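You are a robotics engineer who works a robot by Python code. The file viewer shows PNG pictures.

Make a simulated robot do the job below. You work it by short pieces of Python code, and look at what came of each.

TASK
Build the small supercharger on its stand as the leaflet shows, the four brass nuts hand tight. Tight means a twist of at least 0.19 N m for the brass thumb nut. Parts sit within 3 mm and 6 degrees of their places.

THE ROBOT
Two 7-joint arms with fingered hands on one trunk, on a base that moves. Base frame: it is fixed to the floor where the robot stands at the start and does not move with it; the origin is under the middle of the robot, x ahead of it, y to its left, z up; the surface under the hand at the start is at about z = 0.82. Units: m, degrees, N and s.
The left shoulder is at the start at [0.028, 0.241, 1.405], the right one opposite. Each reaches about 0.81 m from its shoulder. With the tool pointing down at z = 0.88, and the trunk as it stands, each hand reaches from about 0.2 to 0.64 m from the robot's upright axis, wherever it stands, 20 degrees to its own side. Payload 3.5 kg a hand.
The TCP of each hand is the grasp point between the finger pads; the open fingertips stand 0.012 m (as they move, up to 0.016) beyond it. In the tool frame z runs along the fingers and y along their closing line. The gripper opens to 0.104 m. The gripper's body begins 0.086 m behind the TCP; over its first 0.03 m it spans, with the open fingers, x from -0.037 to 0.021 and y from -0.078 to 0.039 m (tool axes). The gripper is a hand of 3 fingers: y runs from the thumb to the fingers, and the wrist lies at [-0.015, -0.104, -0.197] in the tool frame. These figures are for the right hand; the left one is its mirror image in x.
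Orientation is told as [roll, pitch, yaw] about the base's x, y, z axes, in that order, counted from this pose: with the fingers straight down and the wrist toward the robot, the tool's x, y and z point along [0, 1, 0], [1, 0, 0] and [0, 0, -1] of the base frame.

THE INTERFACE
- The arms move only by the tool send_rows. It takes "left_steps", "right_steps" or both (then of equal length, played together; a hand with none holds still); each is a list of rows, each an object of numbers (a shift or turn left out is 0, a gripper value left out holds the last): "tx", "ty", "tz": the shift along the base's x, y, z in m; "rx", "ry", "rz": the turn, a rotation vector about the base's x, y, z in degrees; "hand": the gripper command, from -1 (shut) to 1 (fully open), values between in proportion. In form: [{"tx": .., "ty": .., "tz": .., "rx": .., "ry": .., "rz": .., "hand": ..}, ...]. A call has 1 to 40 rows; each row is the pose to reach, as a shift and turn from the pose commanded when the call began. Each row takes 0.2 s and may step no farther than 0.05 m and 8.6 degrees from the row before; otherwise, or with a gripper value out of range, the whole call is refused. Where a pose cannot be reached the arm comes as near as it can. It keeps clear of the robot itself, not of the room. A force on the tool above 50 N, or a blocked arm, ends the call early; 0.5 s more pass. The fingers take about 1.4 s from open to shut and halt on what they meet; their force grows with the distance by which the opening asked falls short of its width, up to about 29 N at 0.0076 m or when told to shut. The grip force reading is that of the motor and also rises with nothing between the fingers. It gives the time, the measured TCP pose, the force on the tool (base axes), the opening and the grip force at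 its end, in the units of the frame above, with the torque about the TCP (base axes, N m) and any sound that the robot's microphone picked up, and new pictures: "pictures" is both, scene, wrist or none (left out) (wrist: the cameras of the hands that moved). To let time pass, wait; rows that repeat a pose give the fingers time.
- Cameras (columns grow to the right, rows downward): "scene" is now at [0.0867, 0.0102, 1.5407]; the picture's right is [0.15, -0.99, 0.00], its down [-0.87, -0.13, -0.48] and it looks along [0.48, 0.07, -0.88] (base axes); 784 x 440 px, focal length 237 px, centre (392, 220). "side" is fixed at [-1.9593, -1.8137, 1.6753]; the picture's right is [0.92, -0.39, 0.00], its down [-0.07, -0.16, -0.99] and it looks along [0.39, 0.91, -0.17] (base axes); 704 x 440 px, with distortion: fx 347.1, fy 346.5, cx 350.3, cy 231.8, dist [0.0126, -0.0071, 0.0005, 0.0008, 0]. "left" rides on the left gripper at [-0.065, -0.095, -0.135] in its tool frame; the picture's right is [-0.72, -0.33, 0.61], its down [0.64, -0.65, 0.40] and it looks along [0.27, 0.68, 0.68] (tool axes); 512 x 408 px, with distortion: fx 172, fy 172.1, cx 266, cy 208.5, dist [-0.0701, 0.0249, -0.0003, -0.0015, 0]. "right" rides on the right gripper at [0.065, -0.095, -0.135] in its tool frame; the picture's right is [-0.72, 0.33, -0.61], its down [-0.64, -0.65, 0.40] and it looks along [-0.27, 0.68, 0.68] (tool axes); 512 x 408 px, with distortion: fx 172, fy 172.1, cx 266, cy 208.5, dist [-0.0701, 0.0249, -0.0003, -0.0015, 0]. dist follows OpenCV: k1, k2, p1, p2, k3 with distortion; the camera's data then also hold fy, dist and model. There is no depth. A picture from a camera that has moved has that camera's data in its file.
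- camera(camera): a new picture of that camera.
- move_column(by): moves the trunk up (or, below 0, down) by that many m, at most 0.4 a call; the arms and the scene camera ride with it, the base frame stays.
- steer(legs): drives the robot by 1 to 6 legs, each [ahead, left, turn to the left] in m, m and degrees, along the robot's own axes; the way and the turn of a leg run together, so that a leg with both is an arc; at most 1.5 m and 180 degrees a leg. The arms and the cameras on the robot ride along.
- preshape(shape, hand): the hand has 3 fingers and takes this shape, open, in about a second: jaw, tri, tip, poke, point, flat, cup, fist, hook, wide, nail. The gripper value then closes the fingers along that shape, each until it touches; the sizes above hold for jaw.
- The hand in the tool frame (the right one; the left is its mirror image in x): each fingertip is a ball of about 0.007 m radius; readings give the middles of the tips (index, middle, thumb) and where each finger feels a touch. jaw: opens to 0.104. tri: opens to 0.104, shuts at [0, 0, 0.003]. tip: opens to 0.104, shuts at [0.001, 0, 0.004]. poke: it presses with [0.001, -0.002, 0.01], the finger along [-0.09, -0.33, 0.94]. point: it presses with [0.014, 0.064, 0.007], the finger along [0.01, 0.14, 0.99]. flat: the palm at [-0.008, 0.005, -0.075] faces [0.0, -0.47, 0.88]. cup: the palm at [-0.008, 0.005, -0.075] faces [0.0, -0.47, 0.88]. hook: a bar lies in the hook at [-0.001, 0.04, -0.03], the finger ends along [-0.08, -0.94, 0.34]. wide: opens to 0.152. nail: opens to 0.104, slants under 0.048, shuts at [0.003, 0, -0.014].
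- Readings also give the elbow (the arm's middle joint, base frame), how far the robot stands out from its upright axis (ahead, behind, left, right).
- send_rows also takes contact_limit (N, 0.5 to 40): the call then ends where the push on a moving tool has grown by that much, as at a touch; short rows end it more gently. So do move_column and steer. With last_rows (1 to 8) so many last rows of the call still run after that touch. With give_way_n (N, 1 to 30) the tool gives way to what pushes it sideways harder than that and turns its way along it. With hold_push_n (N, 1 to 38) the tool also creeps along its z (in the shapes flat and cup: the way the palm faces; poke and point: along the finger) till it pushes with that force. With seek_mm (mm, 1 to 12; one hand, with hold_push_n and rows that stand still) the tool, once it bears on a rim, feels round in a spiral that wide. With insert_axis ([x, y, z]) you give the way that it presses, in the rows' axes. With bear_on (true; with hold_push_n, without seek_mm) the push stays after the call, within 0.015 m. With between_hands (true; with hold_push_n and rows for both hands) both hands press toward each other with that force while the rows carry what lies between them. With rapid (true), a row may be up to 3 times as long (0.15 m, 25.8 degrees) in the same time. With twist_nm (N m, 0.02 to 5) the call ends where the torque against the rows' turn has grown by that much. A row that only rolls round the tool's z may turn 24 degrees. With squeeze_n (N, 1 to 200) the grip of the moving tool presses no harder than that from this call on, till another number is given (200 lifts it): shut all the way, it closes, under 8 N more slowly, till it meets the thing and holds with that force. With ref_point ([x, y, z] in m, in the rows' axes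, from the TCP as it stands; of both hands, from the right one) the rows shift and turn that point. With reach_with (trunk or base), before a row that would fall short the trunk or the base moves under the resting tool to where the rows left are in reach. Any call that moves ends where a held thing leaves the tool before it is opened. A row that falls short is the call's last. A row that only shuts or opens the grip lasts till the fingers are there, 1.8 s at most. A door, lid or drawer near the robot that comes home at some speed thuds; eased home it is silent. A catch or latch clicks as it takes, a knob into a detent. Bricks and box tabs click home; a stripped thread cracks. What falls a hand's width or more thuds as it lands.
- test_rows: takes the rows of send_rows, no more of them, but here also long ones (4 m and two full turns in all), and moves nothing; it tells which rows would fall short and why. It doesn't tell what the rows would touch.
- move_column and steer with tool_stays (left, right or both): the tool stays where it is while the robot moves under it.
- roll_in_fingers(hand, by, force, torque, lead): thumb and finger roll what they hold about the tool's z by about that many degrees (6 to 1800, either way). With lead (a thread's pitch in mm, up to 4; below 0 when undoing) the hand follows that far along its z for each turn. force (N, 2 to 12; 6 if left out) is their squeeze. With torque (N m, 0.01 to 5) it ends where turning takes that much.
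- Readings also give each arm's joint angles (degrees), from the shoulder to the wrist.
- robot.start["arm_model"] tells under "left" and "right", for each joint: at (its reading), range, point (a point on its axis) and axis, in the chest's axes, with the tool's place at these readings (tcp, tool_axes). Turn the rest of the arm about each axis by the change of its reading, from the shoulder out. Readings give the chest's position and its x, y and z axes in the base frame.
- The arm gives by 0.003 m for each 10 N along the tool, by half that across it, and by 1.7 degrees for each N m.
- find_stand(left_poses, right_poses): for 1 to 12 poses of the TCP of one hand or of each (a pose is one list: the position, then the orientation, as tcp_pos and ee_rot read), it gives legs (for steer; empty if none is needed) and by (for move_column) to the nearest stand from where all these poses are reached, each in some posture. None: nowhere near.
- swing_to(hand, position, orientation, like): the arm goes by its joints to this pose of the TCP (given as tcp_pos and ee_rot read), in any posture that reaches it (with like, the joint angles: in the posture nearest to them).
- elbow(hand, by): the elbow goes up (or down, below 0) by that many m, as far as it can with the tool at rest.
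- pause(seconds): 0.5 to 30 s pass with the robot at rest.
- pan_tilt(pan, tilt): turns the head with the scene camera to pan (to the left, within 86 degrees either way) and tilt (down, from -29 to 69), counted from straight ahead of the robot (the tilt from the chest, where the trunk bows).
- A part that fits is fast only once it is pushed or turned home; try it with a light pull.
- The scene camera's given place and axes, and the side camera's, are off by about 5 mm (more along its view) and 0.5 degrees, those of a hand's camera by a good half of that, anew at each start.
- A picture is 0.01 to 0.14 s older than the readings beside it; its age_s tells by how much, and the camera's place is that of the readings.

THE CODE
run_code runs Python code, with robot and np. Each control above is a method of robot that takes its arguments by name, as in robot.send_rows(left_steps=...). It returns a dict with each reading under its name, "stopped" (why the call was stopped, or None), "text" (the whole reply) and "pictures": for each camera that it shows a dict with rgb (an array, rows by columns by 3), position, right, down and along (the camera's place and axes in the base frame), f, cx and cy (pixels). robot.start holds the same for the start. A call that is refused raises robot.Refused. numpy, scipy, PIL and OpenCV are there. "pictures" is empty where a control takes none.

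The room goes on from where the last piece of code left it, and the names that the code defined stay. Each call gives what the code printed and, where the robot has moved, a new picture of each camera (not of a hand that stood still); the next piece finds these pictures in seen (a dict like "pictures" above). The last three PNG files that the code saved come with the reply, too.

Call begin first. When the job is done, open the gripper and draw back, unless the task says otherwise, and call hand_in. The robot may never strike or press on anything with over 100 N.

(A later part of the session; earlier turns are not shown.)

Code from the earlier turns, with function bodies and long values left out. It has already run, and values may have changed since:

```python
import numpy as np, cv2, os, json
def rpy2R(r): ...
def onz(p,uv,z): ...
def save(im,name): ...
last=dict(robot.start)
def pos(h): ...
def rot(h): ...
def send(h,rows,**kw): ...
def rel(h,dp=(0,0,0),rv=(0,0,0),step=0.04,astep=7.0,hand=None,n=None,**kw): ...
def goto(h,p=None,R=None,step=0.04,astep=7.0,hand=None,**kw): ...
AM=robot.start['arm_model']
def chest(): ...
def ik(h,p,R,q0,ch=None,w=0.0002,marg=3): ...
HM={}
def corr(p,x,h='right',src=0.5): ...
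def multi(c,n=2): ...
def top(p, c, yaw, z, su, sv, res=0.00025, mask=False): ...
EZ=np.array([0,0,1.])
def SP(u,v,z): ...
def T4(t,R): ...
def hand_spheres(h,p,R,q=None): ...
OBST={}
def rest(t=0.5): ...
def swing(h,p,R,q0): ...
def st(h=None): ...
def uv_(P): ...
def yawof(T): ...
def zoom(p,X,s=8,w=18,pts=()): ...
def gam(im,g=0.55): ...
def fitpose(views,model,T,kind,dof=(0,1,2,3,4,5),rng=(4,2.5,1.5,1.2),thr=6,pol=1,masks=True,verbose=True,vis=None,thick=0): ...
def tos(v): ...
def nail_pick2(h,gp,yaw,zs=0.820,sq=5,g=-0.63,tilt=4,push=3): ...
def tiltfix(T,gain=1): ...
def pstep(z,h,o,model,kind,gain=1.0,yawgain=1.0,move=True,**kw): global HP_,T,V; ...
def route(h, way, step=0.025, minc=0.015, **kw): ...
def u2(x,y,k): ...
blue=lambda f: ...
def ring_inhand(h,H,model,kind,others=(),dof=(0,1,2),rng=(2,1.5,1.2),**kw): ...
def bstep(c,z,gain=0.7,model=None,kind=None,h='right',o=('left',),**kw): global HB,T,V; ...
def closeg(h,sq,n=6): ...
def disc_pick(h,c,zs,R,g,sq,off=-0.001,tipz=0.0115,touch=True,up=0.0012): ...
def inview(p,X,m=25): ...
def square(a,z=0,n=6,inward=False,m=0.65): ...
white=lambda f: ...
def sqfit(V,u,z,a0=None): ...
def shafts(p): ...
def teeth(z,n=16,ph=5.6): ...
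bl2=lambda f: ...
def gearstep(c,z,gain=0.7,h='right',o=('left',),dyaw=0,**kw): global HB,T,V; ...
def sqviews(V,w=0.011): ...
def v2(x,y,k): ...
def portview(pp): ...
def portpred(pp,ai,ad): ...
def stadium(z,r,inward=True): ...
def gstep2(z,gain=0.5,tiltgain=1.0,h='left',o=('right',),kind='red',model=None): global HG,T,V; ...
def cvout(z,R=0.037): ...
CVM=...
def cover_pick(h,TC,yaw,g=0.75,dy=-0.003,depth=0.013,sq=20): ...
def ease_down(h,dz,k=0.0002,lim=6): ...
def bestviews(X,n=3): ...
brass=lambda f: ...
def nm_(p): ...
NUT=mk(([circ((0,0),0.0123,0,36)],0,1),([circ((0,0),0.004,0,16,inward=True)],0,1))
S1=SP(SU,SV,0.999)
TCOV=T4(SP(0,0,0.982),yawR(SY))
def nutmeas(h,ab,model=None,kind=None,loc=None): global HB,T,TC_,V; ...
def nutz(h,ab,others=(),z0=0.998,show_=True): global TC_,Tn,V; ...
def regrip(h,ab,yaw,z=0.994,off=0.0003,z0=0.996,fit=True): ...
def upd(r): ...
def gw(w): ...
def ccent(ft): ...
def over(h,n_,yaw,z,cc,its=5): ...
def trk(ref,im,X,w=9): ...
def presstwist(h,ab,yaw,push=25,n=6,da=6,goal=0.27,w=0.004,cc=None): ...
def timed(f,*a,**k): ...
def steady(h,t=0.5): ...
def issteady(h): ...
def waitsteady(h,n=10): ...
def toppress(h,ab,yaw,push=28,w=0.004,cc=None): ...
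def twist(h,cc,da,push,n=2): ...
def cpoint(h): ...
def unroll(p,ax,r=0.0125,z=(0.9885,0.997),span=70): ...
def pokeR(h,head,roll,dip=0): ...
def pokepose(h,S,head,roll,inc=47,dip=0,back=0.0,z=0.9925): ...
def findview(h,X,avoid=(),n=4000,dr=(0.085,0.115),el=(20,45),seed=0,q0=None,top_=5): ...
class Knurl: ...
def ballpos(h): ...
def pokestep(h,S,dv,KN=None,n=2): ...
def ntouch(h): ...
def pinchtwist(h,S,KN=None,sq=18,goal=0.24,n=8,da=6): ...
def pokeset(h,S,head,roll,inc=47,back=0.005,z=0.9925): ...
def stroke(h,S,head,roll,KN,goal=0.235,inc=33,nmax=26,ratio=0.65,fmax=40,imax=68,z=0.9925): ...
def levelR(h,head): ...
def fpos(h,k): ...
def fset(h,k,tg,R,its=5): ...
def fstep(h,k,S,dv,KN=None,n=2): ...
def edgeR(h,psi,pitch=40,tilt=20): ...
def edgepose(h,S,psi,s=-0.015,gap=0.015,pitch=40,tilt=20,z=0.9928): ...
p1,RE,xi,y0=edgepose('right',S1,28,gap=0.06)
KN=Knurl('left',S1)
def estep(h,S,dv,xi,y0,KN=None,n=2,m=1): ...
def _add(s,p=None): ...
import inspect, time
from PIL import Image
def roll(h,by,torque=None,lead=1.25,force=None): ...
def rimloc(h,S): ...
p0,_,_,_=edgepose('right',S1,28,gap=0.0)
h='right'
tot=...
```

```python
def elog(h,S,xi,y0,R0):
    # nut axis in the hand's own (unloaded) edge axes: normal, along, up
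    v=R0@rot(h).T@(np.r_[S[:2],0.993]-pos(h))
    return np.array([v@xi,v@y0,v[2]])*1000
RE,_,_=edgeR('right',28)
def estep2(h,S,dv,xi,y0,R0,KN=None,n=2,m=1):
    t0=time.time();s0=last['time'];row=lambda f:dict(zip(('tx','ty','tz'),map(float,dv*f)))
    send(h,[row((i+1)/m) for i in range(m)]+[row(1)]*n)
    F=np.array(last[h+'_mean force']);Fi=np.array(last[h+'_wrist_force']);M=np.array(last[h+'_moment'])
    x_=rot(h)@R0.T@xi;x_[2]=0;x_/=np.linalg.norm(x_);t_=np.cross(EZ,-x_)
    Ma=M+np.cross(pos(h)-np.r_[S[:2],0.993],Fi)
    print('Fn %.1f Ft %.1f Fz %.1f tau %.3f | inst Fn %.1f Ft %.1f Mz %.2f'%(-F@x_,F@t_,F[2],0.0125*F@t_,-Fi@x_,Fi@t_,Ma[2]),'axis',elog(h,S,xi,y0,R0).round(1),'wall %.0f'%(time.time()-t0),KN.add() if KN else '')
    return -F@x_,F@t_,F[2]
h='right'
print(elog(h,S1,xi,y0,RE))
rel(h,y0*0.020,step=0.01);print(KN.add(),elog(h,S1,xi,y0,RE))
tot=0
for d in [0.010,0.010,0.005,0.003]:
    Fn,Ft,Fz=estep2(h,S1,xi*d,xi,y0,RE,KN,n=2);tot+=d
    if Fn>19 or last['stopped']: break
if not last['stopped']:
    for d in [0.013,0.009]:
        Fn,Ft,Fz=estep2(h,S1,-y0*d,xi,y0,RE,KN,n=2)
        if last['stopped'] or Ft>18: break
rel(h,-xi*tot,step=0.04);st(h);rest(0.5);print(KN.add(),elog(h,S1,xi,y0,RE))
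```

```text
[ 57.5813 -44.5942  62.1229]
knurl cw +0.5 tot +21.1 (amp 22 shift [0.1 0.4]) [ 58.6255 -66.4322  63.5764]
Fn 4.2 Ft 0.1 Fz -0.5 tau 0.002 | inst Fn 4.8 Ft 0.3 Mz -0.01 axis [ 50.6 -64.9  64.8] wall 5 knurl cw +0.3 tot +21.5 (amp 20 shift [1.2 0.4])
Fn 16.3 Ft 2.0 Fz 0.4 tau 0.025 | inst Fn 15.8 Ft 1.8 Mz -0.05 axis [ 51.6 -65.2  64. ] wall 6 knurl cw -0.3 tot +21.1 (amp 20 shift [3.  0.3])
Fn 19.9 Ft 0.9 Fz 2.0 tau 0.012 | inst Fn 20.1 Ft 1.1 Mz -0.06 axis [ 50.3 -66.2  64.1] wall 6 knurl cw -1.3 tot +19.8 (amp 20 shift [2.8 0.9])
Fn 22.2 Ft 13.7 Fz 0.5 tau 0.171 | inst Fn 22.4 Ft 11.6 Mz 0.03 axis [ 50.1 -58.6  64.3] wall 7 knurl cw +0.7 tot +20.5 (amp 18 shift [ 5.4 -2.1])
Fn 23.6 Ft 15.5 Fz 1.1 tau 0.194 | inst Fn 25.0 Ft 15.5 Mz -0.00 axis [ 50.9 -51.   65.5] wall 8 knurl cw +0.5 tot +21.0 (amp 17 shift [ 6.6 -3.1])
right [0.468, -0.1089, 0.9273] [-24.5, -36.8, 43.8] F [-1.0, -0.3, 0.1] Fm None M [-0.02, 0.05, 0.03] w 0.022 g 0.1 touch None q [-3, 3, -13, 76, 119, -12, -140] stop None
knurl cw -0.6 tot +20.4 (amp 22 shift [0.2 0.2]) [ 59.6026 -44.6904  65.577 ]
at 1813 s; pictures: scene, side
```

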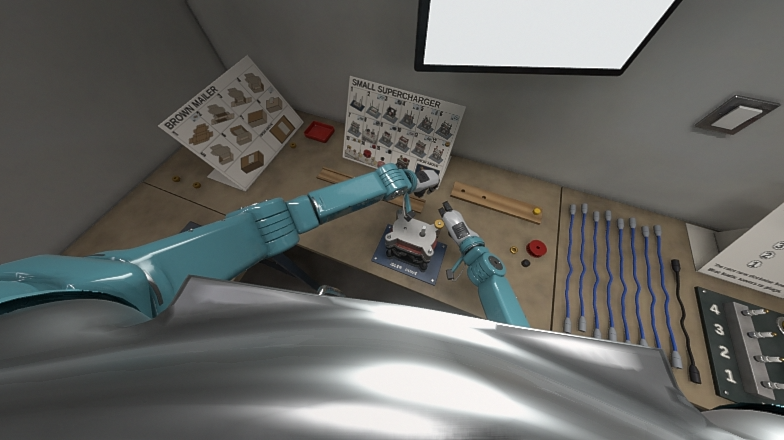

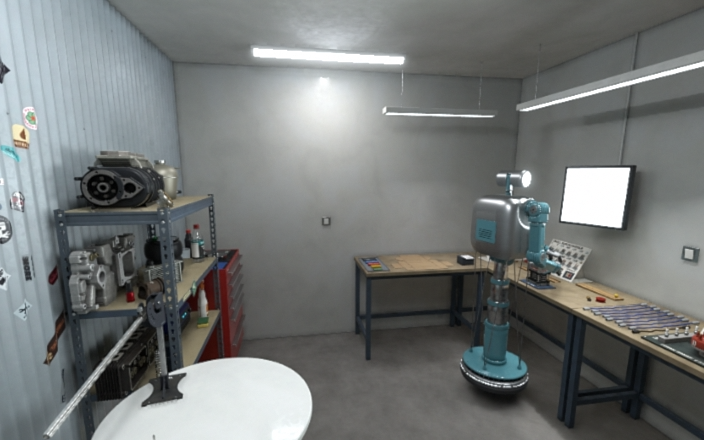

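```python
h='right'
rel(h,y0*0.022,step=0.011);print(KN.add(),elog(h,S1,xi,y0,RE))
tot=0
for d in [0.010,0.010,0.008,0.004,0.002]:
    Fn,Ft,Fz=estep2(h,S1,xi*d,xi,y0,RE,KN if d<0.009 else None,n=2);tot+=d
    if Fn>25.5 or last['stopped']: break
if not last['stopped']:
    for d in [0.013,0.004,0.003]:
        Fn,Ft,Fz=estep2(h,S1,-y0*d,xi,y0,RE,KN,n=2)
        if last['stopped'] or Ft>19.5: break
rel(h,-xi*tot,step=0.04);st(h);rest(0.5);print(KN.add(),elog(h,S1,xi,y0,RE))
```

```text
knurl cw +0.3 tot +20.7 (amp 22 shift [0.1 0.5]) [ 60.2433 -64.5232  63.1652]
Fn 4.9 Ft 0.2 Fz -0.1 tau 0.003 | inst Fn 6.6 Ft 1.3 Mz 0.03 axis [ 53.  -64.6  64.1] wall 5 
Fn 16.3 Ft 2.8 Fz 0.7 tau 0.036 | inst Fn 14.3 Ft 2.6 Mz -0.00 axis [ 52.6 -66.5  64.9] wall 9 
Fn 25.7 Ft 4.3 Fz 0.7 tau 0.054 | inst Fn 33.9 Ft 9.4 Mz -0.11 axis [ 51.8 -66.6  64.7] wall 7 knurl cw -0.5 tot +20.2 (amp 20 shift [ 4.2 -0.2])
Fn 27.9 Ft 15.8 Fz -1.1 tau 0.197 | inst Fn 18.4 Ft 1.8 Mz 0.22 axis [ 52.4 -56.1  64.7] wall 14 knurl cw +2.5 tot +22.7 (amp 17 shift [ 6.4 -3. ])
Fn 28.9 Ft 12.2 Fz -0.8 tau 0.153 | inst Fn 17.6 Ft 2.0 Mz 0.37 axis [ 53.5 -52.4  64.5] wall 12 knurl cw +0.7 tot +23.4 (amp 17 shift [ 5.9 -2.1])
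Fn 30.3 Ft 10.2 Fz -0.5 tau 0.128 | inst Fn 19.3 Ft 1.6 Mz 0.38 axis [ 53.4 -48.3  64.3] wall 12 knurl cw +0.6 tot +24.0 (amp 18 shift [ 6.  -1.8])
right [0.4676, -0.1113, 0.9299] [-24.3, -36.9, 43.8] F [-1.6, -0.6, 0.3] Fm None M [-0.04, 0.0, 0.03] w 0.022 g 0.1 touch None q [-3, 4, -14, 76, 121, -12, -140] stop None
knurl cw -1.3 tot +22.7 (amp 21 shift [-0.6  0.2]) [ 61.711  -44.4024  62.117 ]
at 1820 s; pictures: scene, side
```

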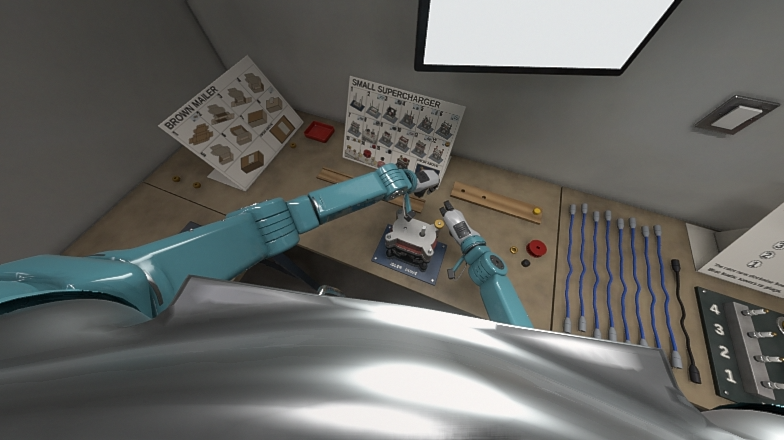

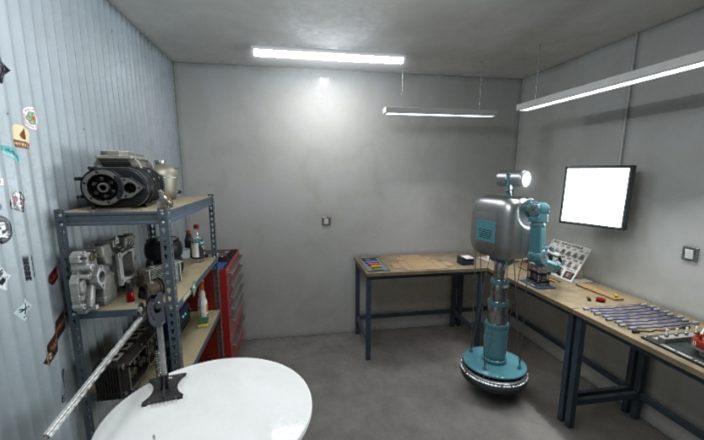

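```python
h='right'
rel(h,-xi*0.07,step=0.02);rel(h,[-0.02,-0.06,0.10],step=0.03);st(h)
print(route('left',[(np.array([0.528,-0.02,1.06]),[10,-11,-49]),(np.array([0.46,0.19,1.08]),[0,0,-50])]))
st()
print({k:v for k,v in last.items() if k not in('pictures','text') and not k.startswith('left') and not k.startswith('right')})
```

```text
right [0.483, -0.2331, 1.0286] [-24.9, -36.7, 43.9] F [0.5, -1.1, 0.0] Fm None M [-0.02, 0.01, 0.02] w 0.022 g 0.2 touch None q [1, 41, -30, 98, 127, 4, -110] stop None
worst (0.058, 'studs', 3, array([ 0.528, -0.027,  0.992]))
goto err [ 0.     -0.0034  0.0031] [ 0.   0.  -0.4]
True
left [0.46, 0.1934, 1.0769] [0.0, 0.0, -49.6] F [0.5, 0.2, -1.1] Fm None M [-0.01, 0.02, 0.01] w 0.0079 g 0.0 touch None q [44, 50, -57, 102, 66, -53, -8] stop None
right [0.4831, -0.2327, 1.0285] [-25.1, -36.9, 44.1] F [-0.3, -0.1, 0.0] Fm None M [0.02, 0.0, -0.03] w 0.022 g 0.0 touch None q [1, 41, -30, 98, 127, 4, -110] stop None
{'stopped': None, 'time': 1826.1, 'trunk travel left (down, up)': [-0.528, 0.226], 'robot x, y, heading': [0.002, -0.0014, -0.1], 'stands out': [0.516, 0.24, 0.531, 0.504], 'chest position': [0.0062, 0.0008, 1.4352], 'chest axes': [[0.9999, 0.0, -0.0159], [0.0, 1.0, -0.0003], [0.0159, 0.0003, 0.9999]], 'head pan, tilt': [8.8, 61.3], 'arm_model': {'left': {'at': [17.23, 22.84, -19.09, 143.81, 14.39, -115.14, 32.85], 'range': [[-66.0, 170.0], [-23.0, 147.0], [-147.0, 147.0], [2.0, 144.0], [-164.0, 164.0], [-115.0, 115.0], [-172.0, 172.0]], 'point': [[0.02, 0.1735, 0.0], [0.02, 0.2405, 0.0], [0.0447, 0.2756, -0.0796], [0.1293, 0.3489, -0.2609], [0.1856, 0.3047, -0.2005], [0.249, 0.2118, -0.0483], [0.283, 0.2118, -0.0915]], 'axis': [[0.0, -1.0, 0.0], [0.9551, 0.0, 0.2961], [-0.2729, -0.3881, 0.8803], [-0.2038, -0.8709, -0.4472], [-0.3348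, 0.4912, -0.8041], [-0.4261, -0.8401, -0.3357], [-0.6186, -0.0002, 0.7857]], 'slides': [False, False, False, False, False, False, False], 'tcp': [0.3576, 0.1967, -0.2433], 'tool_axes': [[-0.0001, 1.0, 0.0002], [0.9998, 0.0001, 0.0212], [0.0212, 0.0002, -0.9998]]}, 'right': {'at': [78.99, 24.22, -76.11, 123.72, -132.84, 105.25, -92.24], 'range': [[-66.0, 170.0], [-23.0, 147.0], [-147.0, 147.0], [2.0, 144.0], [-164.0, 164.0], [-115.0, 115.0], [-172.0, 172.0]], 'point': [[0.02, -0.1735, 0.0], [0.02, -0.2405, 0.0], [0.101, -0.2776, -0.0158], [0.3025, -0.3388, -0.048], [0.319, -0.2486, -0.0291], [0.2937, -0.0661, 0.0143], [0.3278, -0.0661, -0.0289]], 'axis': [[0.0, -1.0, 0.0], [-0.191, 0.0, -0.9816], [0.8952, -0.4102, -0.1742], [0.0888, -0.2189, 0.9717], [-0.1337, 0.9641, 0.2294], [-0.7841, 0.0386, -0.6194], [0.6199, -0.0001, -0.7847]], 'slides': [False, False, False, False, False, False, False], 'tcp': [0.4026, -0.051, -0.1805], 'tool_axes': [[-0.0002, 1.0, -0.0003], [0.9997, 0.0002, 0.0228], [0.0228, -0.0003, -0.9997]]}}, 'the right hand was carried 0.01 m aside': '', 'heard': 'thud', 'stopped in row 9 (right hand)': 'the held thing left the tool; the commanded pose is now the measured one', 'stopped in row 5 (right hand)': "the force on the tool changed by as much as was asked; the commanded pose now lies on the row's line, as far along as the tool got", 'stopped in row 6 (right hand)': "the force on the tool changed by as much as was asked; the commanded pose now lies on the row's line, as far along as the tool got", 'stopped in row 3 (right hand)': "the force on the tool changed by as much as was asked; the commanded pose now lies on the row's line, as far along as the tool got", 'stopped in row 4 (left hand)': "the force on the tool changed by as much as was asked; the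 commanded pose now lies on the row's line, as far along as the tool got", 'stopped in row 4 (right hand)': 'the held thing left the tool; the commanded pose is now the measured one', 'stopped in row 12 (right hand)': "the force on the tool changed by as much as was asked; the commanded pose now lies on the row's line, as far along as the tool got", 'stopped in row 1 (right hand)': "the force on the tool changed by as much as was asked; the commanded pose now lies on the row's line, as far along as the tool got", 'the right tool went since the first touch': [0.0011, -0.0013, -0.0275], 'stopped in row 10 (right hand)': 'it sank and bears again, or is held from two sides; the commanded pose is now the measured one', 'fingers rolled': 72.0, 'strokes': 2, 'stops so far': '1, the hardest at 61 N', 'stopped in row 2 (right hand)': 'the held thing left the tool; the commanded pose is now the measured one'}
at 1826 s; pictures: scene, right, left, side
```

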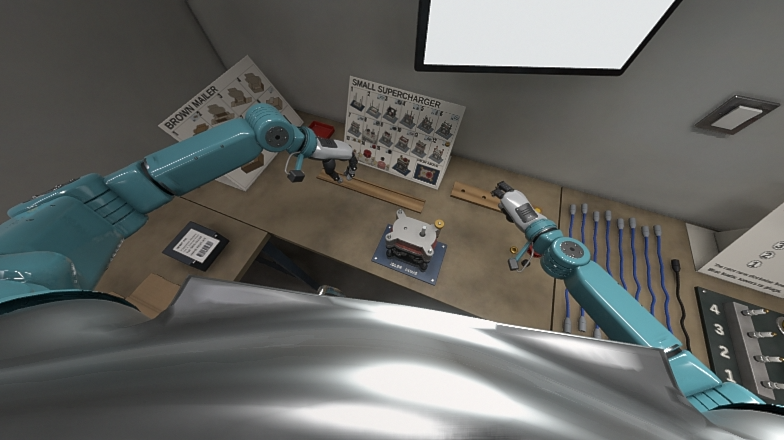

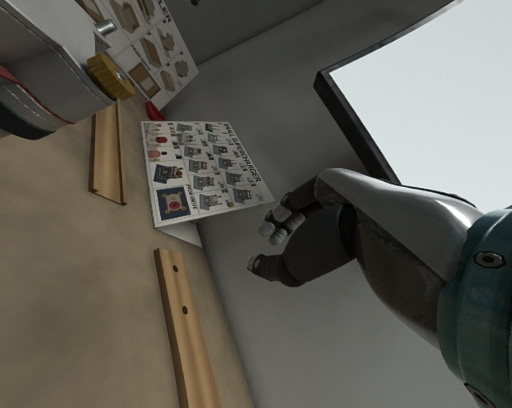

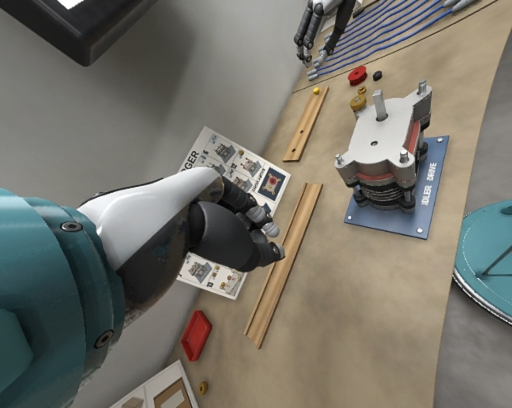

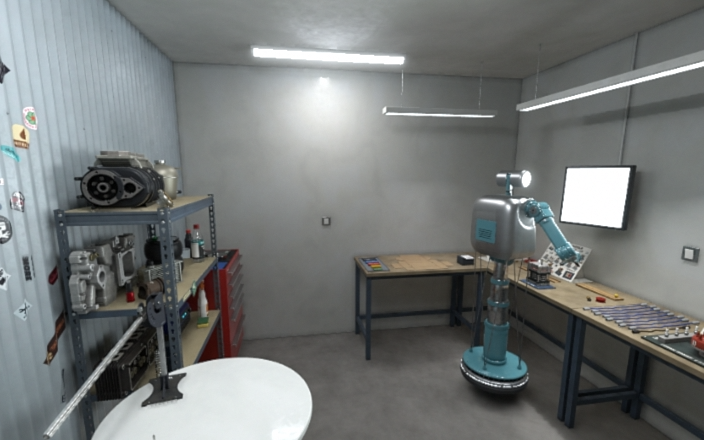

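```python
rel('right',[-0.06,-0.12,0.14],step=0.035);st('right')
swing('right',[0.36,-0.33,1.18],[0,0,10],[25,30,-40,120,19,-80,31])
goto('left',np.array([0.36,0.22,1.18]),[0,0,-20],step=0.035);st('left')
r=upd(robot.pan_tilt(pan=45,tilt=50));PA=multi('scene',2)
r=upd(robot.pan_tilt(pan=80,tilt=55));PB=multi('scene',2)
for n,p in(('a',PA),('b',PB)): Image.fromarray(p['rgb']).resize((1568,880),Image.LANCZOS).save(f'v_{n}.png')
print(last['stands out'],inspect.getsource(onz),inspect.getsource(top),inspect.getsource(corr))
```

```text
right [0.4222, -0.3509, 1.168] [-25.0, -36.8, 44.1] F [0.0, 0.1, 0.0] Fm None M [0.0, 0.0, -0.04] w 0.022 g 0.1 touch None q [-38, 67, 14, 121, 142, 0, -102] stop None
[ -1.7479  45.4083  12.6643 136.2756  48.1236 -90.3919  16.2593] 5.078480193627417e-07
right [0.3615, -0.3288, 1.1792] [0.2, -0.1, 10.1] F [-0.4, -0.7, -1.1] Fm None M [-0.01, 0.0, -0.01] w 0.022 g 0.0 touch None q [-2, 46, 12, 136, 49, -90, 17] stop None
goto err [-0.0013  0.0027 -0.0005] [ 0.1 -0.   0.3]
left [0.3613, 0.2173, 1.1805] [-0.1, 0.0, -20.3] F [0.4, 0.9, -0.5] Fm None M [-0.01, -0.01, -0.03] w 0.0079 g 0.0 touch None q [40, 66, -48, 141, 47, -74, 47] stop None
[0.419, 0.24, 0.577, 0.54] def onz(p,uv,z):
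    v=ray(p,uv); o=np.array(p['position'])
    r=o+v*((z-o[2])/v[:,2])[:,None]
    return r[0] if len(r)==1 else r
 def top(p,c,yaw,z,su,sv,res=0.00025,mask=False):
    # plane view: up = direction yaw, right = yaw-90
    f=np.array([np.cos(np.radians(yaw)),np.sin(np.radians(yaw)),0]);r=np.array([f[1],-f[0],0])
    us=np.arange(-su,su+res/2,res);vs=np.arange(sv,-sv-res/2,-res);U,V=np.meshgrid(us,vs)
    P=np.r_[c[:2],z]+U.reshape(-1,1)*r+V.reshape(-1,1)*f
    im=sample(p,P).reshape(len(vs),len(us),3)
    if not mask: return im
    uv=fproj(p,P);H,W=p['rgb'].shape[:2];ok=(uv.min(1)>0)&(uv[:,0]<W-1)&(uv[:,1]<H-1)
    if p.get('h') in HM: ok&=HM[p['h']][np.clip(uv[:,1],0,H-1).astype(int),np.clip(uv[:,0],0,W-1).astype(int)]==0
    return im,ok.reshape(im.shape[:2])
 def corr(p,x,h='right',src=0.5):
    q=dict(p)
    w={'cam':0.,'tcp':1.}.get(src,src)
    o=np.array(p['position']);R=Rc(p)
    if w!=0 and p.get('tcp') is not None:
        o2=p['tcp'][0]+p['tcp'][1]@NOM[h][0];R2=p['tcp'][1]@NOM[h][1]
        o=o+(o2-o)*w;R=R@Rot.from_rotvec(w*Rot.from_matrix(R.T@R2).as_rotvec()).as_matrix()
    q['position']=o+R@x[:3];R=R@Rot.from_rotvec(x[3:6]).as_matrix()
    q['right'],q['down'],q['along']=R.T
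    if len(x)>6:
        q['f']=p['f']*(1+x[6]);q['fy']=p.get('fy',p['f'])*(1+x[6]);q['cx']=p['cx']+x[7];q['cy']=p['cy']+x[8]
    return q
at 1835 s; pictures: scene, right, left, side, v_a.png, v_b.png
```

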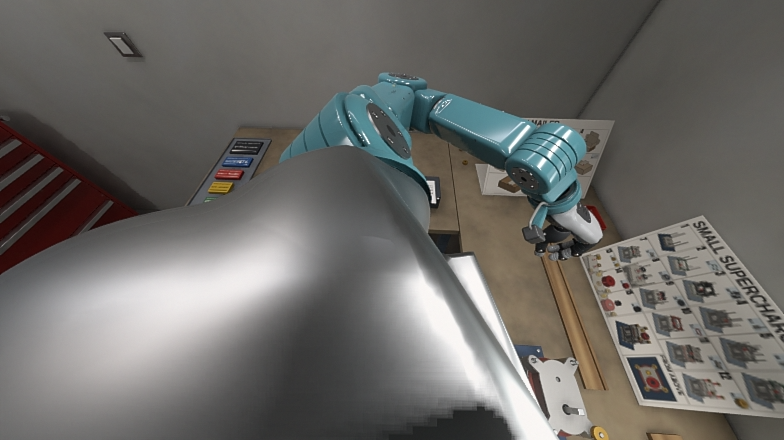

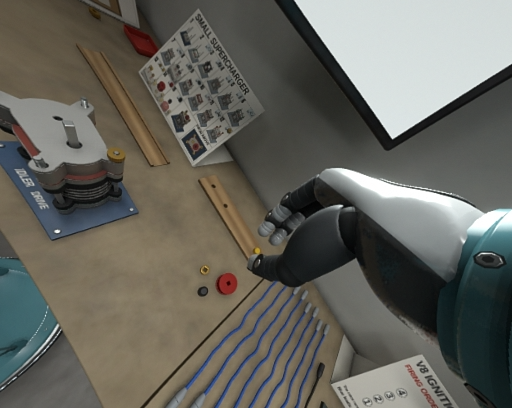

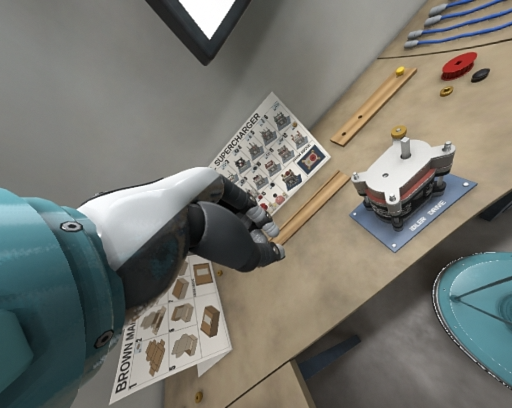

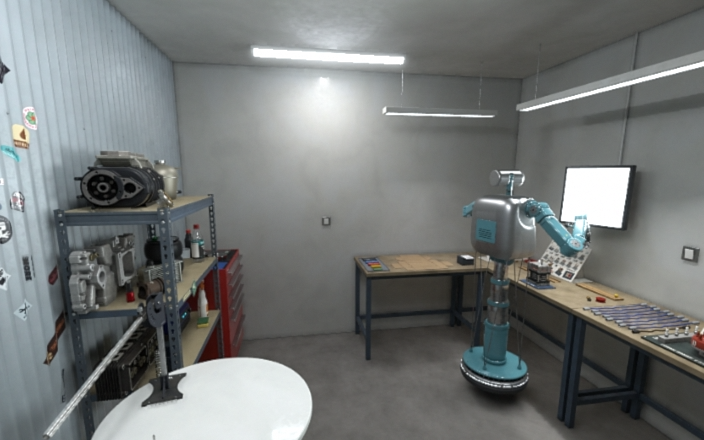

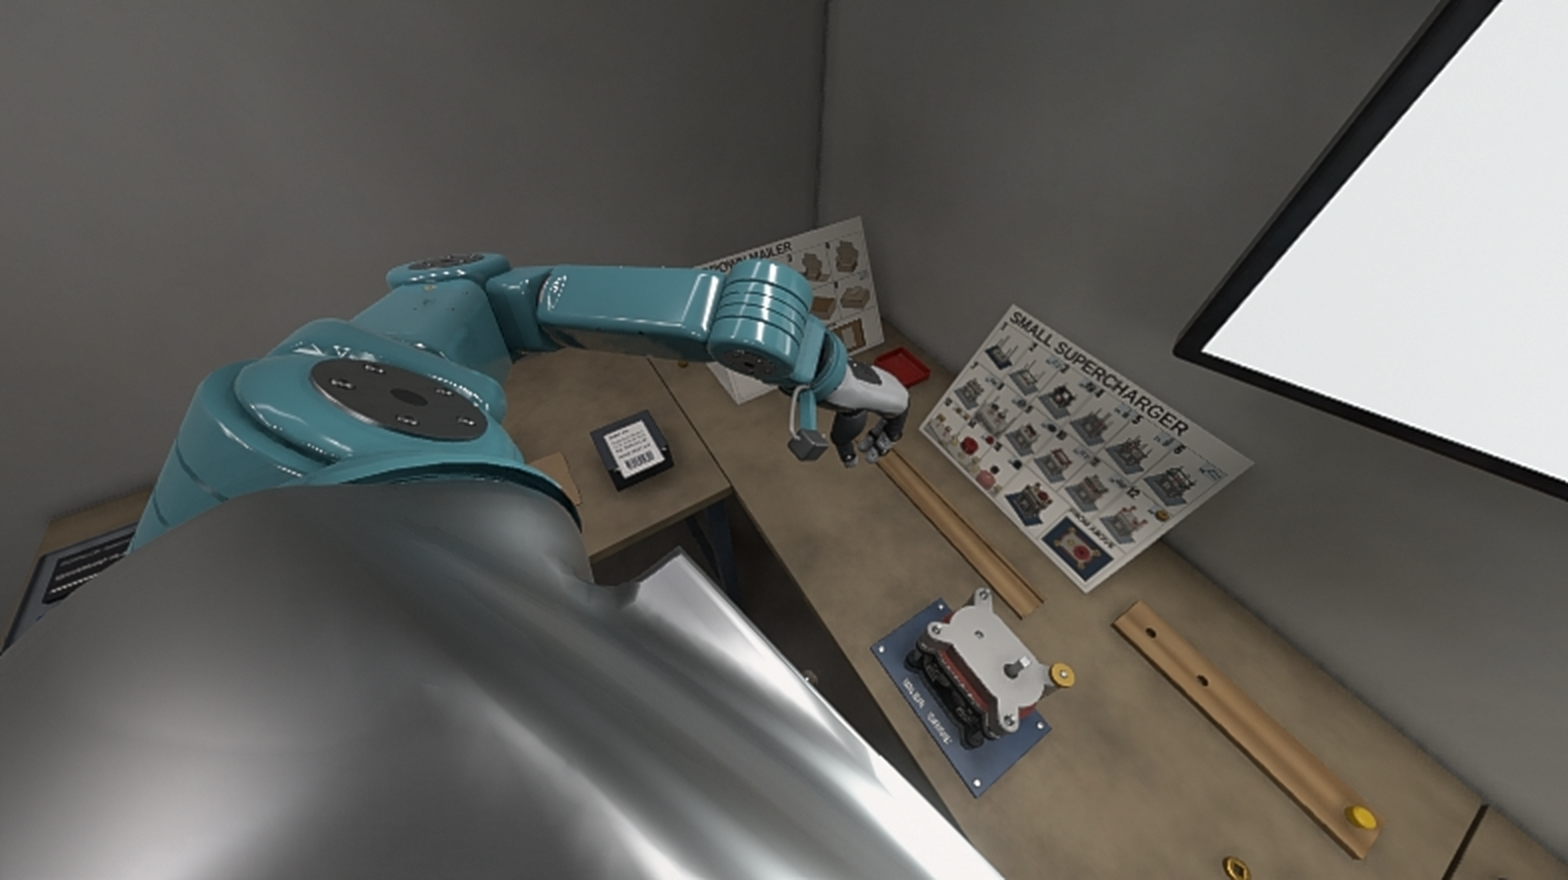

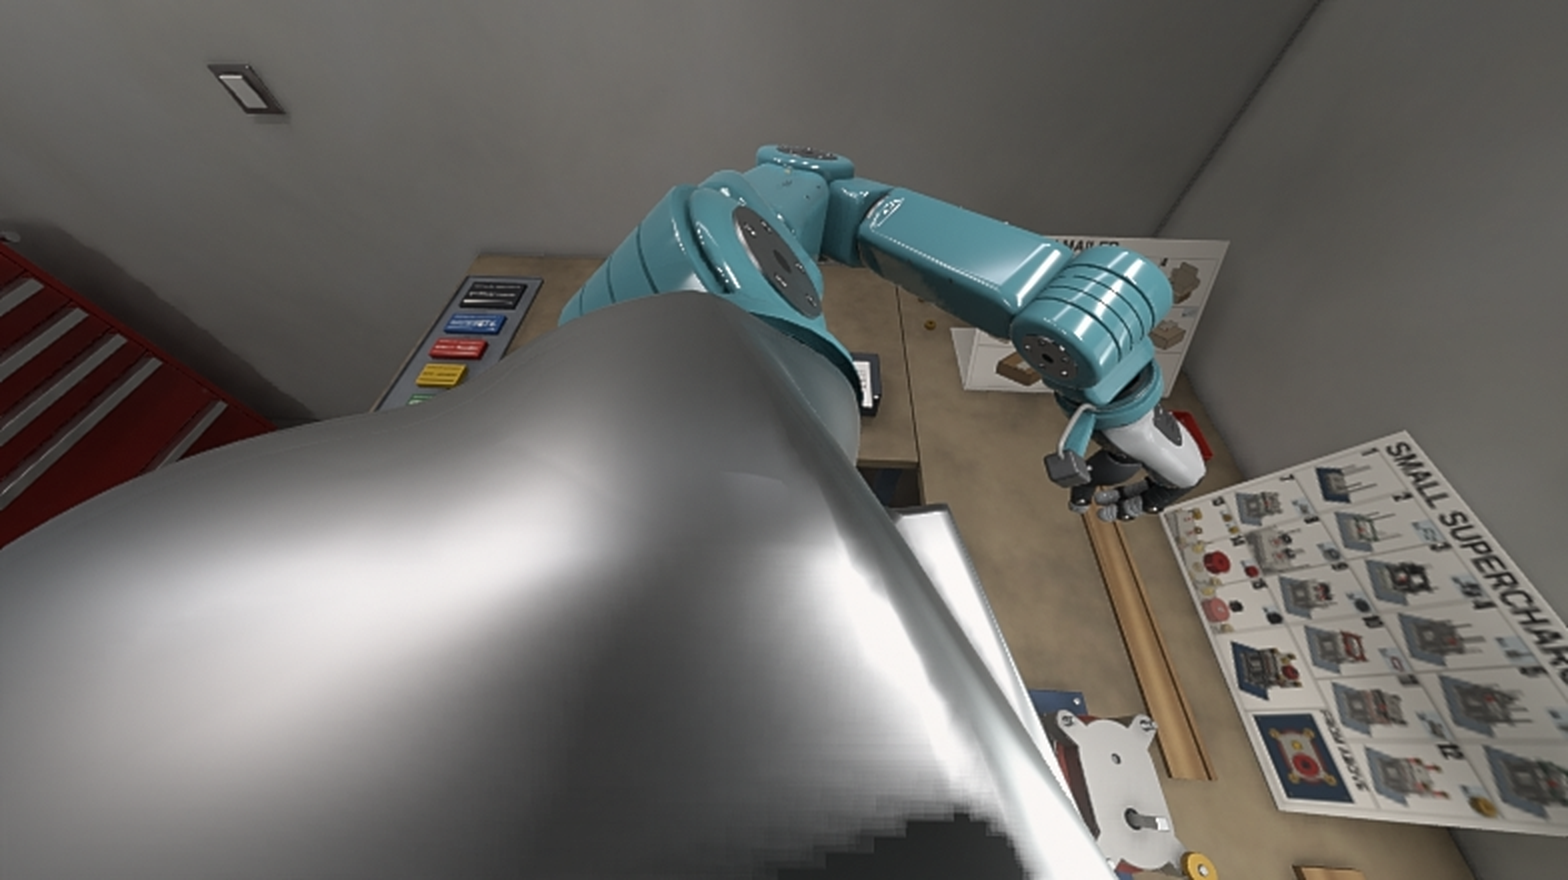

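```python
def pr(n,P): print(n,np.round(P,3),'uv',np.round(uv_(P),3))
for n,uv,z in [('corner',(732,488),0.82),('leftedge',(590,556),0.82),('mainedge',(975,845),0.82),('box',(591,433),0.85),('box',(646,410),0.85),('box',(673,460),0.85),('box',(619,487),0.85),('card',(563,452),0.822),('card',(582,502),0.822),('mail_fl',(740,403),0.82),('mail_fr',(885,343),0.82),('mail_top_r',(861,218),1.08)]:
    pr(n,onz(PA,np.array([uv])/2,z))
for n,uv,z in [('nutB',(930,325),0.83),('mail_fl',(965,389),0.82),('mail_bl',(950,328),0.82),('mail_top_r',(1229,241),1.08),('wall',(895,275),0.82),('corner',(918,462),0.82)]:
    pr(n,onz(PB,np.array([uv])/2,z))
pr('robot',np.array([0,0,0.]))
for P in [(0.782,0.541),(0.522,0.838),(0.539,0.936)]: pr('nut',np.r_[P,0.83])
for P,yaw in [((0.782,0.541),0),((0.522,0.838),50),((0.539,0.936),50)]:
    print(robot.find_stand(left_poses=[[P[0],P[1],0.83,0,0,yaw],[P[0],P[1],0.9,0,0,yaw]])['text'])
sp=multi('side',3);Image.fromarray(sp['rgb'][150:410,400:680]).resize((1120,1040),Image.LANCZOS).save('v_s.png')
```

```text
corner [0.369 0.496 0.82 ] uv [-0.494 -0.122  0.82 ]
leftedge [0.1   0.563 0.82 ] uv [-0.496 -0.399  0.82 ]
mainedge [ 0.235 -0.114  0.82 ] uv [ 0.131 -0.112  0.82 ]
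box [0.242 0.786 0.85 ] uv [-0.746 -0.312  0.85 ]
box [0.359 0.761 0.85 ] uv [-0.749 -0.193  0.85 ]
box [0.319 0.61  0.85 ] uv [-0.593 -0.197  0.85 ]
box [0.21 0.63 0.85] uv [-0.587 -0.308  0.85 ]
card [0.181 0.808 0.822] uv [-0.754 -0.377  0.822]
card [0.146 0.671 0.822] uv [-0.613 -0.379  0.822]
mail_fl [0.534 0.658 0.82 ] uv [-0.69   0.001  0.82 ]
mail_fr [0.937 0.558 0.82 ] uv [-0.685  0.417  0.82 ]
mail_top_r [0.968 0.703 1.08 ] uv [-0.833  0.413  1.08 ]
nutB [0.513 0.85  0.83 ] uv [-0.871 -0.063  0.83 ]
mail_fl [0.523 0.658 0.82 ] uv [-0.686 -0.009  0.82 ]
mail_bl [0.562 0.842 0.82 ] uv [-0.875 -0.014  0.82 ]
mail_top_r [0.965 0.709 1.08 ] uv [-0.838  0.409  1.08 ]
wall [0.497 1.057 0.82 ] uv [-1.069 -0.127  0.82 ]
corner [0.364 0.501 0.82 ] uv [-0.497 -0.128  0.82 ]
robot [0. 0. 0.] uv [ 0.074 -0.366  0.   ]
nut [0.782 0.541 0.83 ] uv [-0.633  0.269  0.83 ]
nut [0.522 0.838 0.83 ] uv [-0.862 -0.052  0.83 ]
nut [0.539 0.936 0.83 ] uv [-0.961 -0.058  0.83 ]
legs: [[0.225, 0.225, 0.0]]
by: -0.2
legs: [[0.15, 0.225, 0.0]]
by: -0.2
legs: [[0.15, 0.3, 0.0]]
by: -0.2
at 1835 s; pictures: scene, side, v_s.png
```

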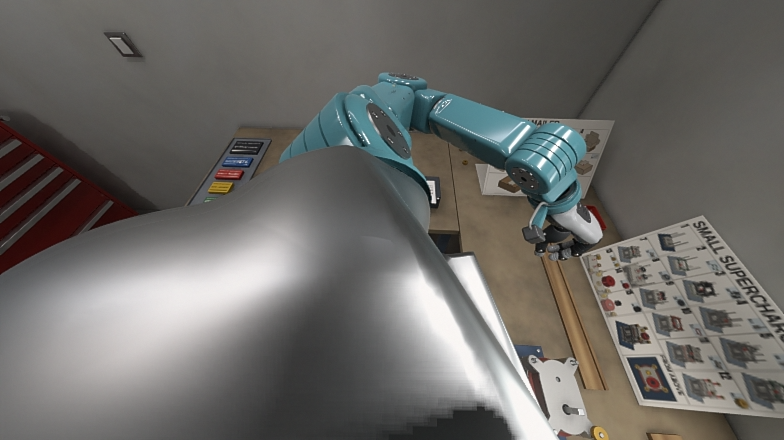

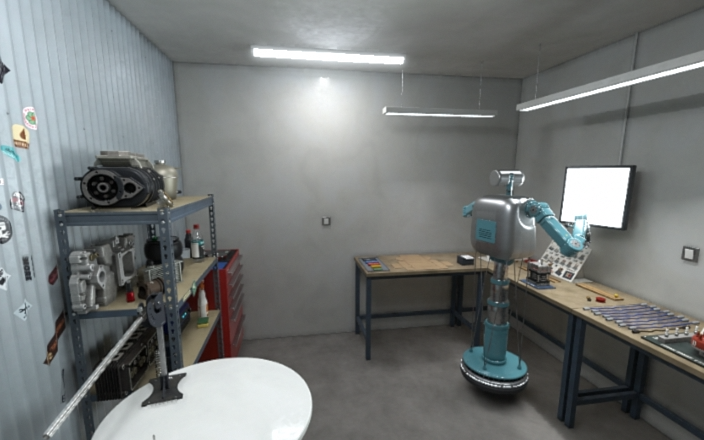

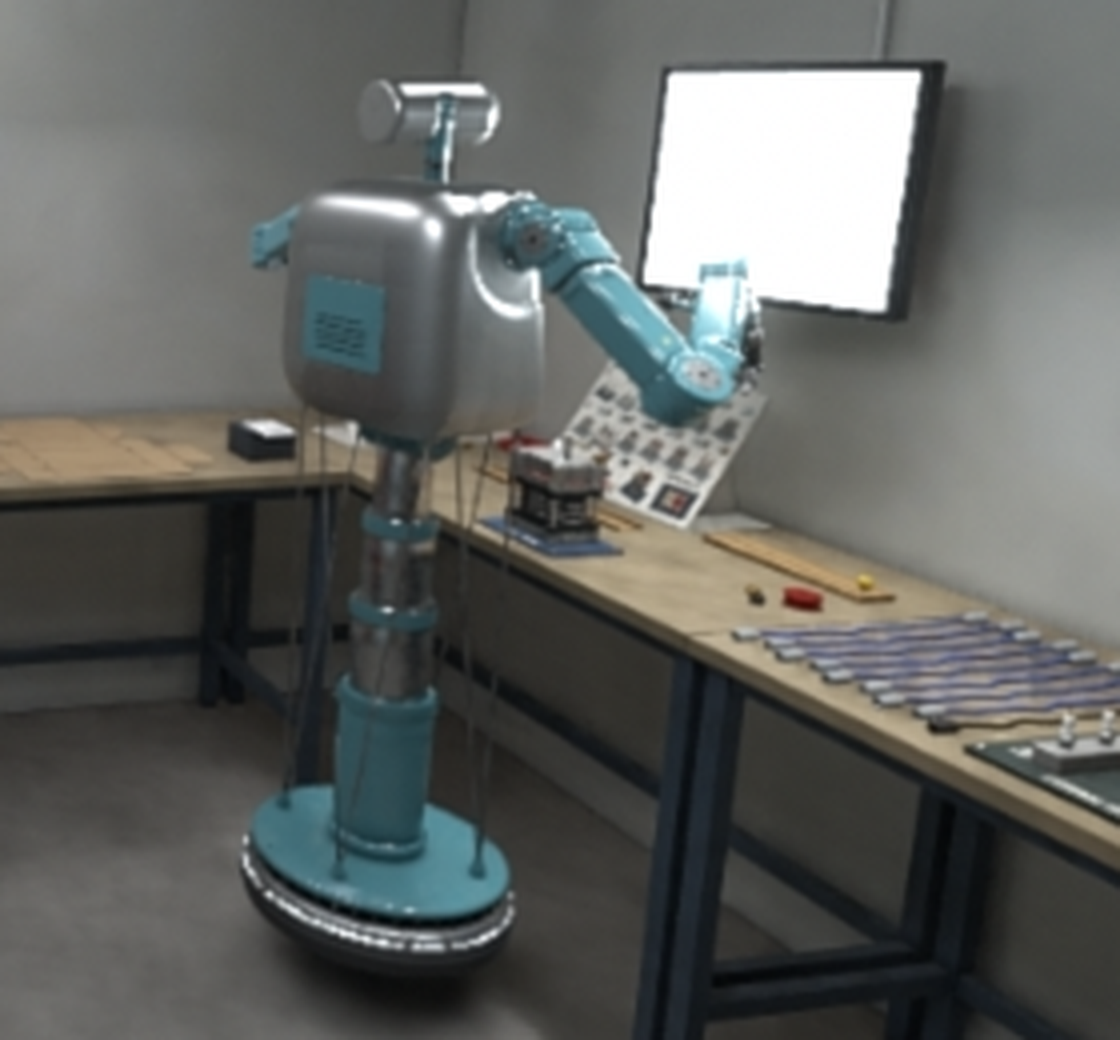

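```python
upd(robot.pan_tilt(pan=30,tilt=55))
tg=SP(-0.22,-0.385,0);x,y,hd=last['robot x, y, heading']
r=upd(robot.steer(legs=[[float(tg[0]-x),float(tg[1]-y),0]]));print(r['stopped'],last['robot x, y, heading'])
if not r['stopped']:
    r=upd(robot.steer(legs=[[0,0,-30]]));print(r['stopped'],last['robot x, y, heading'])
print(uv_(np.r_[last['robot x, y, heading'][:2],0]));st();print(r['text'][:600])
```

```text
None [0.0482, 0.2945, -0.2]
None [0.0457, 0.2955, -30.4]
[-0.2238 -0.3902  0.    ]
left [0.4691, 0.3007, 1.1811] [0.0, 0.2, -50.6] F [-0.1, 0.6, -0.1] Fm None M [0.03, -0.03, 0.02] w 0.0079 g 0.1 touch None q [41, 66, -48, 140, 48, -74, 47] stop None
right [0.1911, -0.1722, 1.1793] [0.2, -0.2, -20.0] F [-0.4, -0.5, -0.1] Fm None M [0.0, -0.04, 0.01] w 0.022 g 0.1 touch None q [-2, 46, 12, 136, 49, -89, 17] stop None
time: 1840.5
left_tcp_pos: [0.4691, 0.3007, 1.1811]
left_ee_rot: [0.0, 0.2, -50.6]
left_wrist_force: [-0.1, 0.6, -0.1]
left_moment: [0.03, -0.03, 0.02]
left_width: 0.0079
left_finger_force: 0.1
left_shape: jaw
left_fingertips: [[-0.0064, 0.0108, 0.0039], [0.0114, 0.0113, 0.0028], [0.0008, -0.0124, 0.0028]]
left_joint angles: [40.6, 66.3, -48.3, 140.5, 47.6, -74.0, 46.8]
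left_elbow: [0.4163, 0.6685, 1.3386]
right_tcp_pos: [0.1911, -0.1722, 1.1793]
right_ee_rot: [0.2, -0.2, -20.0]
right_wrist_force: [-0.4, -0.5, -0.1]
right_moment: [0.0, -0.04, 0.01]
right_width: 0.022
right_finger_force: 0.1
ri
at 1841 s; pictures: scene, right, left, side
```

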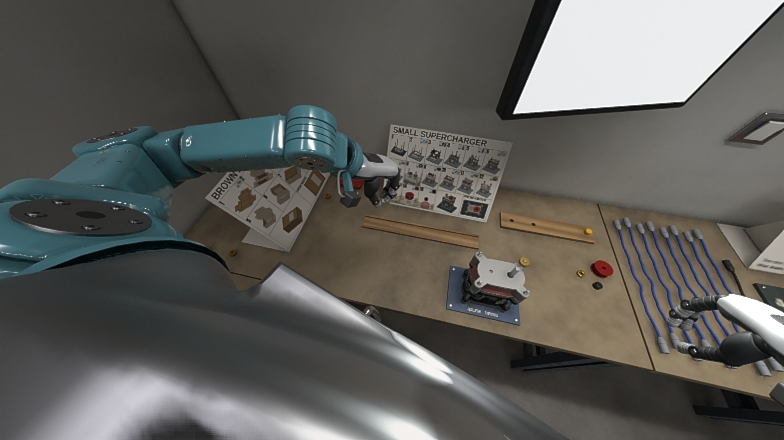

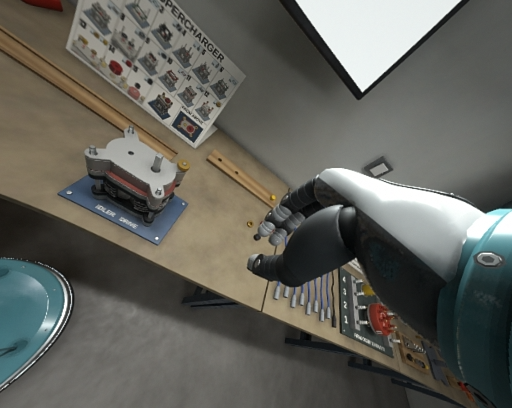

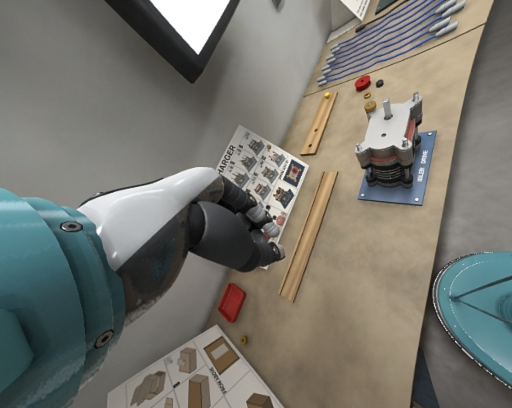

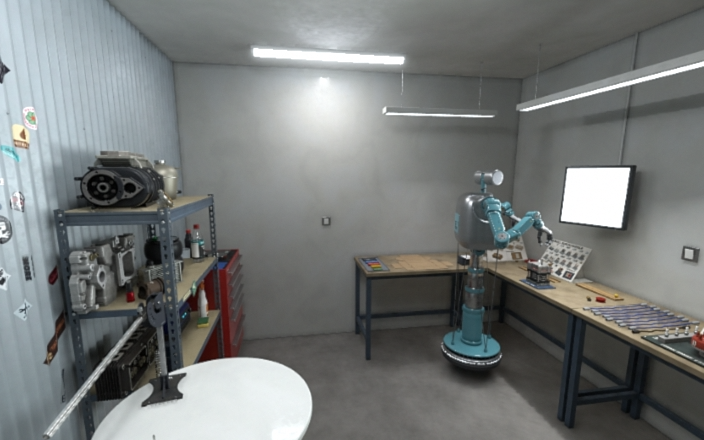

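```python
p=multi('left',2);q=nm_(p);q['mask']=HM['left']
TC_=fitpose([q],CVM,TCOV,'gray',dof=(0,1,5),rng=(4,3,2,1.5));print(uv_(TC_[:3,3]),uv_(TCOV[:3,3]),yawof(TC_),yawof(TCOV))
print({k:(np.array([uv_(x) for x in v[::7]]).min(0).round(3),np.array([uv_(x) for x in v[::7]]).max(0).round(3)) for k,v in OBST.items()})
def sheet(a,b,c,d,n=25,m=20):
    s,t=np.meshgrid(np.linspace(0,1,n),np.linspace(0,1,m));s=s.reshape(-1,1);t=t.reshape(-1,1)
    return (a*(1-s)+b*s)*(1-t)+(d*(1-s)+c*s)*t
OBST['mailer']=np.vstack([sheet(SP(-0.687,-0.01,0.82),SP(-0.687,0.417,0.82),SP(-0.836,0.417,1.08),SP(-0.836,-0.01,1.08),43,30),sheet(SP(-0.877,-0.014,0.82),SP(-0.877,0.417,0.82),SP(-0.836,0.417,1.08),SP(-0.836,-0.014,1.08),43,27)])
OBST['box']=sheet(SP(-0.585,-0.315,0.875),SP(-0.585,-0.19,0.875),SP(-0.75,-0.19,0.875),SP(-0.75,-0.315,0.875),8,10)
NA,NB,NC=np.array([0.782,0.541,0.835]),np.array([0.522,0.838,0.835]),np.array([0.539,0.936,0.835])
c0,Cx=chest();rg=np.array(AM['left']['range'])
for nm,P,yaws in(('A',NA,(-13,0,10)),('B',NB,(35,42,50)),('C',NC,(42,55,70))):
  for yaw in yaws:
    for cz in(1.3,1.25,1.2):
        ch=(np.r_[c0[:2],cz],Cx);pp=np.r_[P[:2],0.831];R=rpy2R([0,0,yaw])
        q,e=ik('left',pp,R,[40,30,-50,60,20,-40,20],ch)
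        S=hand_spheres('left',pp,R);cl=min((round(float(np.linalg.norm(OBST['mailer']-c,axis=1).min()-r),3),i) for i,(c,r) in enumerate(S))
        print(nm,yaw,cz,q.round(),round(e,4),cl)
```

```text
pos [ 0.3745 -0.0134  0.982 ] yaw -13.03 tilt(x,y) 0.00 0.00 uv [0.8 1. ] n [141] mad 0.34 sd [0.14 0.19 0.16]
[0.0008 0.001  0.982 ] [0.    0.    0.982] -13.027162439241362 -13.35
{'studs': (array([-0.058, -0.042,  0.85 ]), array([0.058, 0.043, 0.995])), 'leaf': (array([-0.41 ,  0.281,  0.825]), array([0.012, 0.425, 1.092])), 'drive': (array([ 0.024, -0.   ,  0.93 ]), array([ 0.024, -0.   ,  1.   ])), 'wall': (array([-0.1  ,  0.485,  0.83 ]), array([0.58 , 0.485, 1.29 ])), 'mailer': (array([-0.819, -0.014,  0.822]), array([-0.674,  0.421,  1.082])), 'stack': (array([-0.071, -0.054,  0.83 ]), array([0.071, 0.054, 0.983]))}
A -13 1.3 [ 36.  44. -27.  37.  60. -35.  -9.] 0.0 (0.048, 0)
A -13 1.25 [ 32.  51. -26.  52.  56. -42.   2.] 0.0 (0.048, 0)
A -13 1.2 [ 32.  57. -25.  61.  56. -49.   8.] 0.0 (0.048, 0)
A 0 1.3 [ 35.  46. -32.  43.  43. -36.  23.] 0.0 (0.044, 0)
A 0 1.25 [ 33.  52. -31.  57.  43. -45.  29.] 0.0 (0.044, 0)
A 0 1.2 [ 31.  55. -22.  65.  41. -54.  28.] 0.0 (0.044, 0)
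A 10 1.3 [ 35.  44. -31.  45.  31. -42.  40.] 0.0 (0.041, 0)
A 10 1.25 [ 32.  49. -27.  58.  32. -51.  42.] 0.0 (0.041, 0)
A 10 1.2 [ 33.  54. -26.  67.  34. -58.  43.] 0.0 (0.041, 0)
B 35 1.3 [  23.   94. -101.   84.  -12.  -24.  164.] 0.0 (0.005, 4)
B 35 1.25 [-22. 105. -64.  93. 159.  26.   3.] 0.0 (0.005, 4)
B 35 1.2 [-29.  28.  65. 100.  30. -71.  18.] 0.0 (0.005, 4)
B 42 1.3 [ 21.  94. -97.  86.   1. -27. 156.] 0.0 (0.007, 4)
B 42 1.25 [ 17. 103. -90.  94.   6. -26. 152.] 0.0 (0.007, 4)
B 42 1.2 [-39.  33.  59. 101.  29. -68.  38.] 0.0 (0.007, 4)
B 50 1.3 [ 14.  94. -87.  86.  14. -30. 151.] 0.0 (0.009, 4)
B 50 1.25 [ 17. 103. -88.  95.  19. -31. 146.] 0.0 (0.009, 4)
B 50 1.2 [-39.  34.  56. 102.  24. -72.  48.] 0.0 (0.009, 4)
C 42 1.3 [-55.  72.   6.  56.  59. -12.  69.] 0.0 (0.024, 9)
C 42 1.25 [-31.  41.  59.  67.  37. -51.  18.] 0.0 (0.024, 9)
C 42 1.2 [-27.  40.  69.  75.  32. -63.  13.] 0.0 (0.024, 9)
C 55 1.3 [-21.  86. -54.  59.  39. -12. 128.] 0.0 (-0.002, 9)
C 55 1.25 [-42.  49.  47.  69.  35. -50.  51.] 0.0 (-0.002, 9)
C 55 1.2 [-33.  43.  62.  77.  28. -64.  37.] 0.0 (-0.002, 9)
C 70 1.3 [-45.  72.   3.  58.  49. -36.  98.] 0.0 (-0.023, 9)
C 70 1.25 [-39.  51.  43.  69.  29. -59.  70.] 0.0 (-0.023, 9)
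C 70 1.2 [-28.  44.  59.  76.  18. -73.  53.] 0.0 (-0.023, 9)
at 1841 s; pictures: none, as the robot has not moved
```

```python
r=upd(robot.move_column(by=-0.15));print(r['stopped'],last['chest position'])
upd(robot.preshape(shape='tip',hand='left'));send('left',[{'hand':-0.2}])
h='left'
print(route(h,[(np.array([0.62,0.42,1.0]),[0,0,-25]),(np.r_[NA[:2],0.90],[0,0,-5])],step=0.035));st(h)
p=multi(h,3);q=nm_(p)
Tn=fitpose([q],NUT,T4(NA,np.eye(3)),brass,dof=(0,1),rng=(8,5,3,2,1.5))
save(gam(zoom(q,Tn[:3,3],s=12,w=35,pts=NUT[0]+Tn[:3,3]),0.7),'a.png')
```

```text
None [0.07, 0.2832, 1.2857]
worst (0.079, 'mailer', 0, array([0.782, 0.541, 0.9  ]))
goto err [-0.001  -0.0032 -0.002 ] [-0.3  0.   0.2]
True
left [0.783, 0.5442, 0.902] [0.3, 0.0, -5.2] F [0.7, -0.1, -0.1] Fm None M [0.0, 0.0, 0.03] w 0.0423 g 0.1 touch None q [32, 62, -31, 68, 51, -46, 27] stop None
pos [0.7811 0.5433 0.835 ] yaw 90.00 tilt(x,y) 0.00 0.00 uv [-634.7  268.1] n [52] mad 0.10 sd [0.03 0.03]
at 1849 s; pictures: scene, right, left, side, a.png
```

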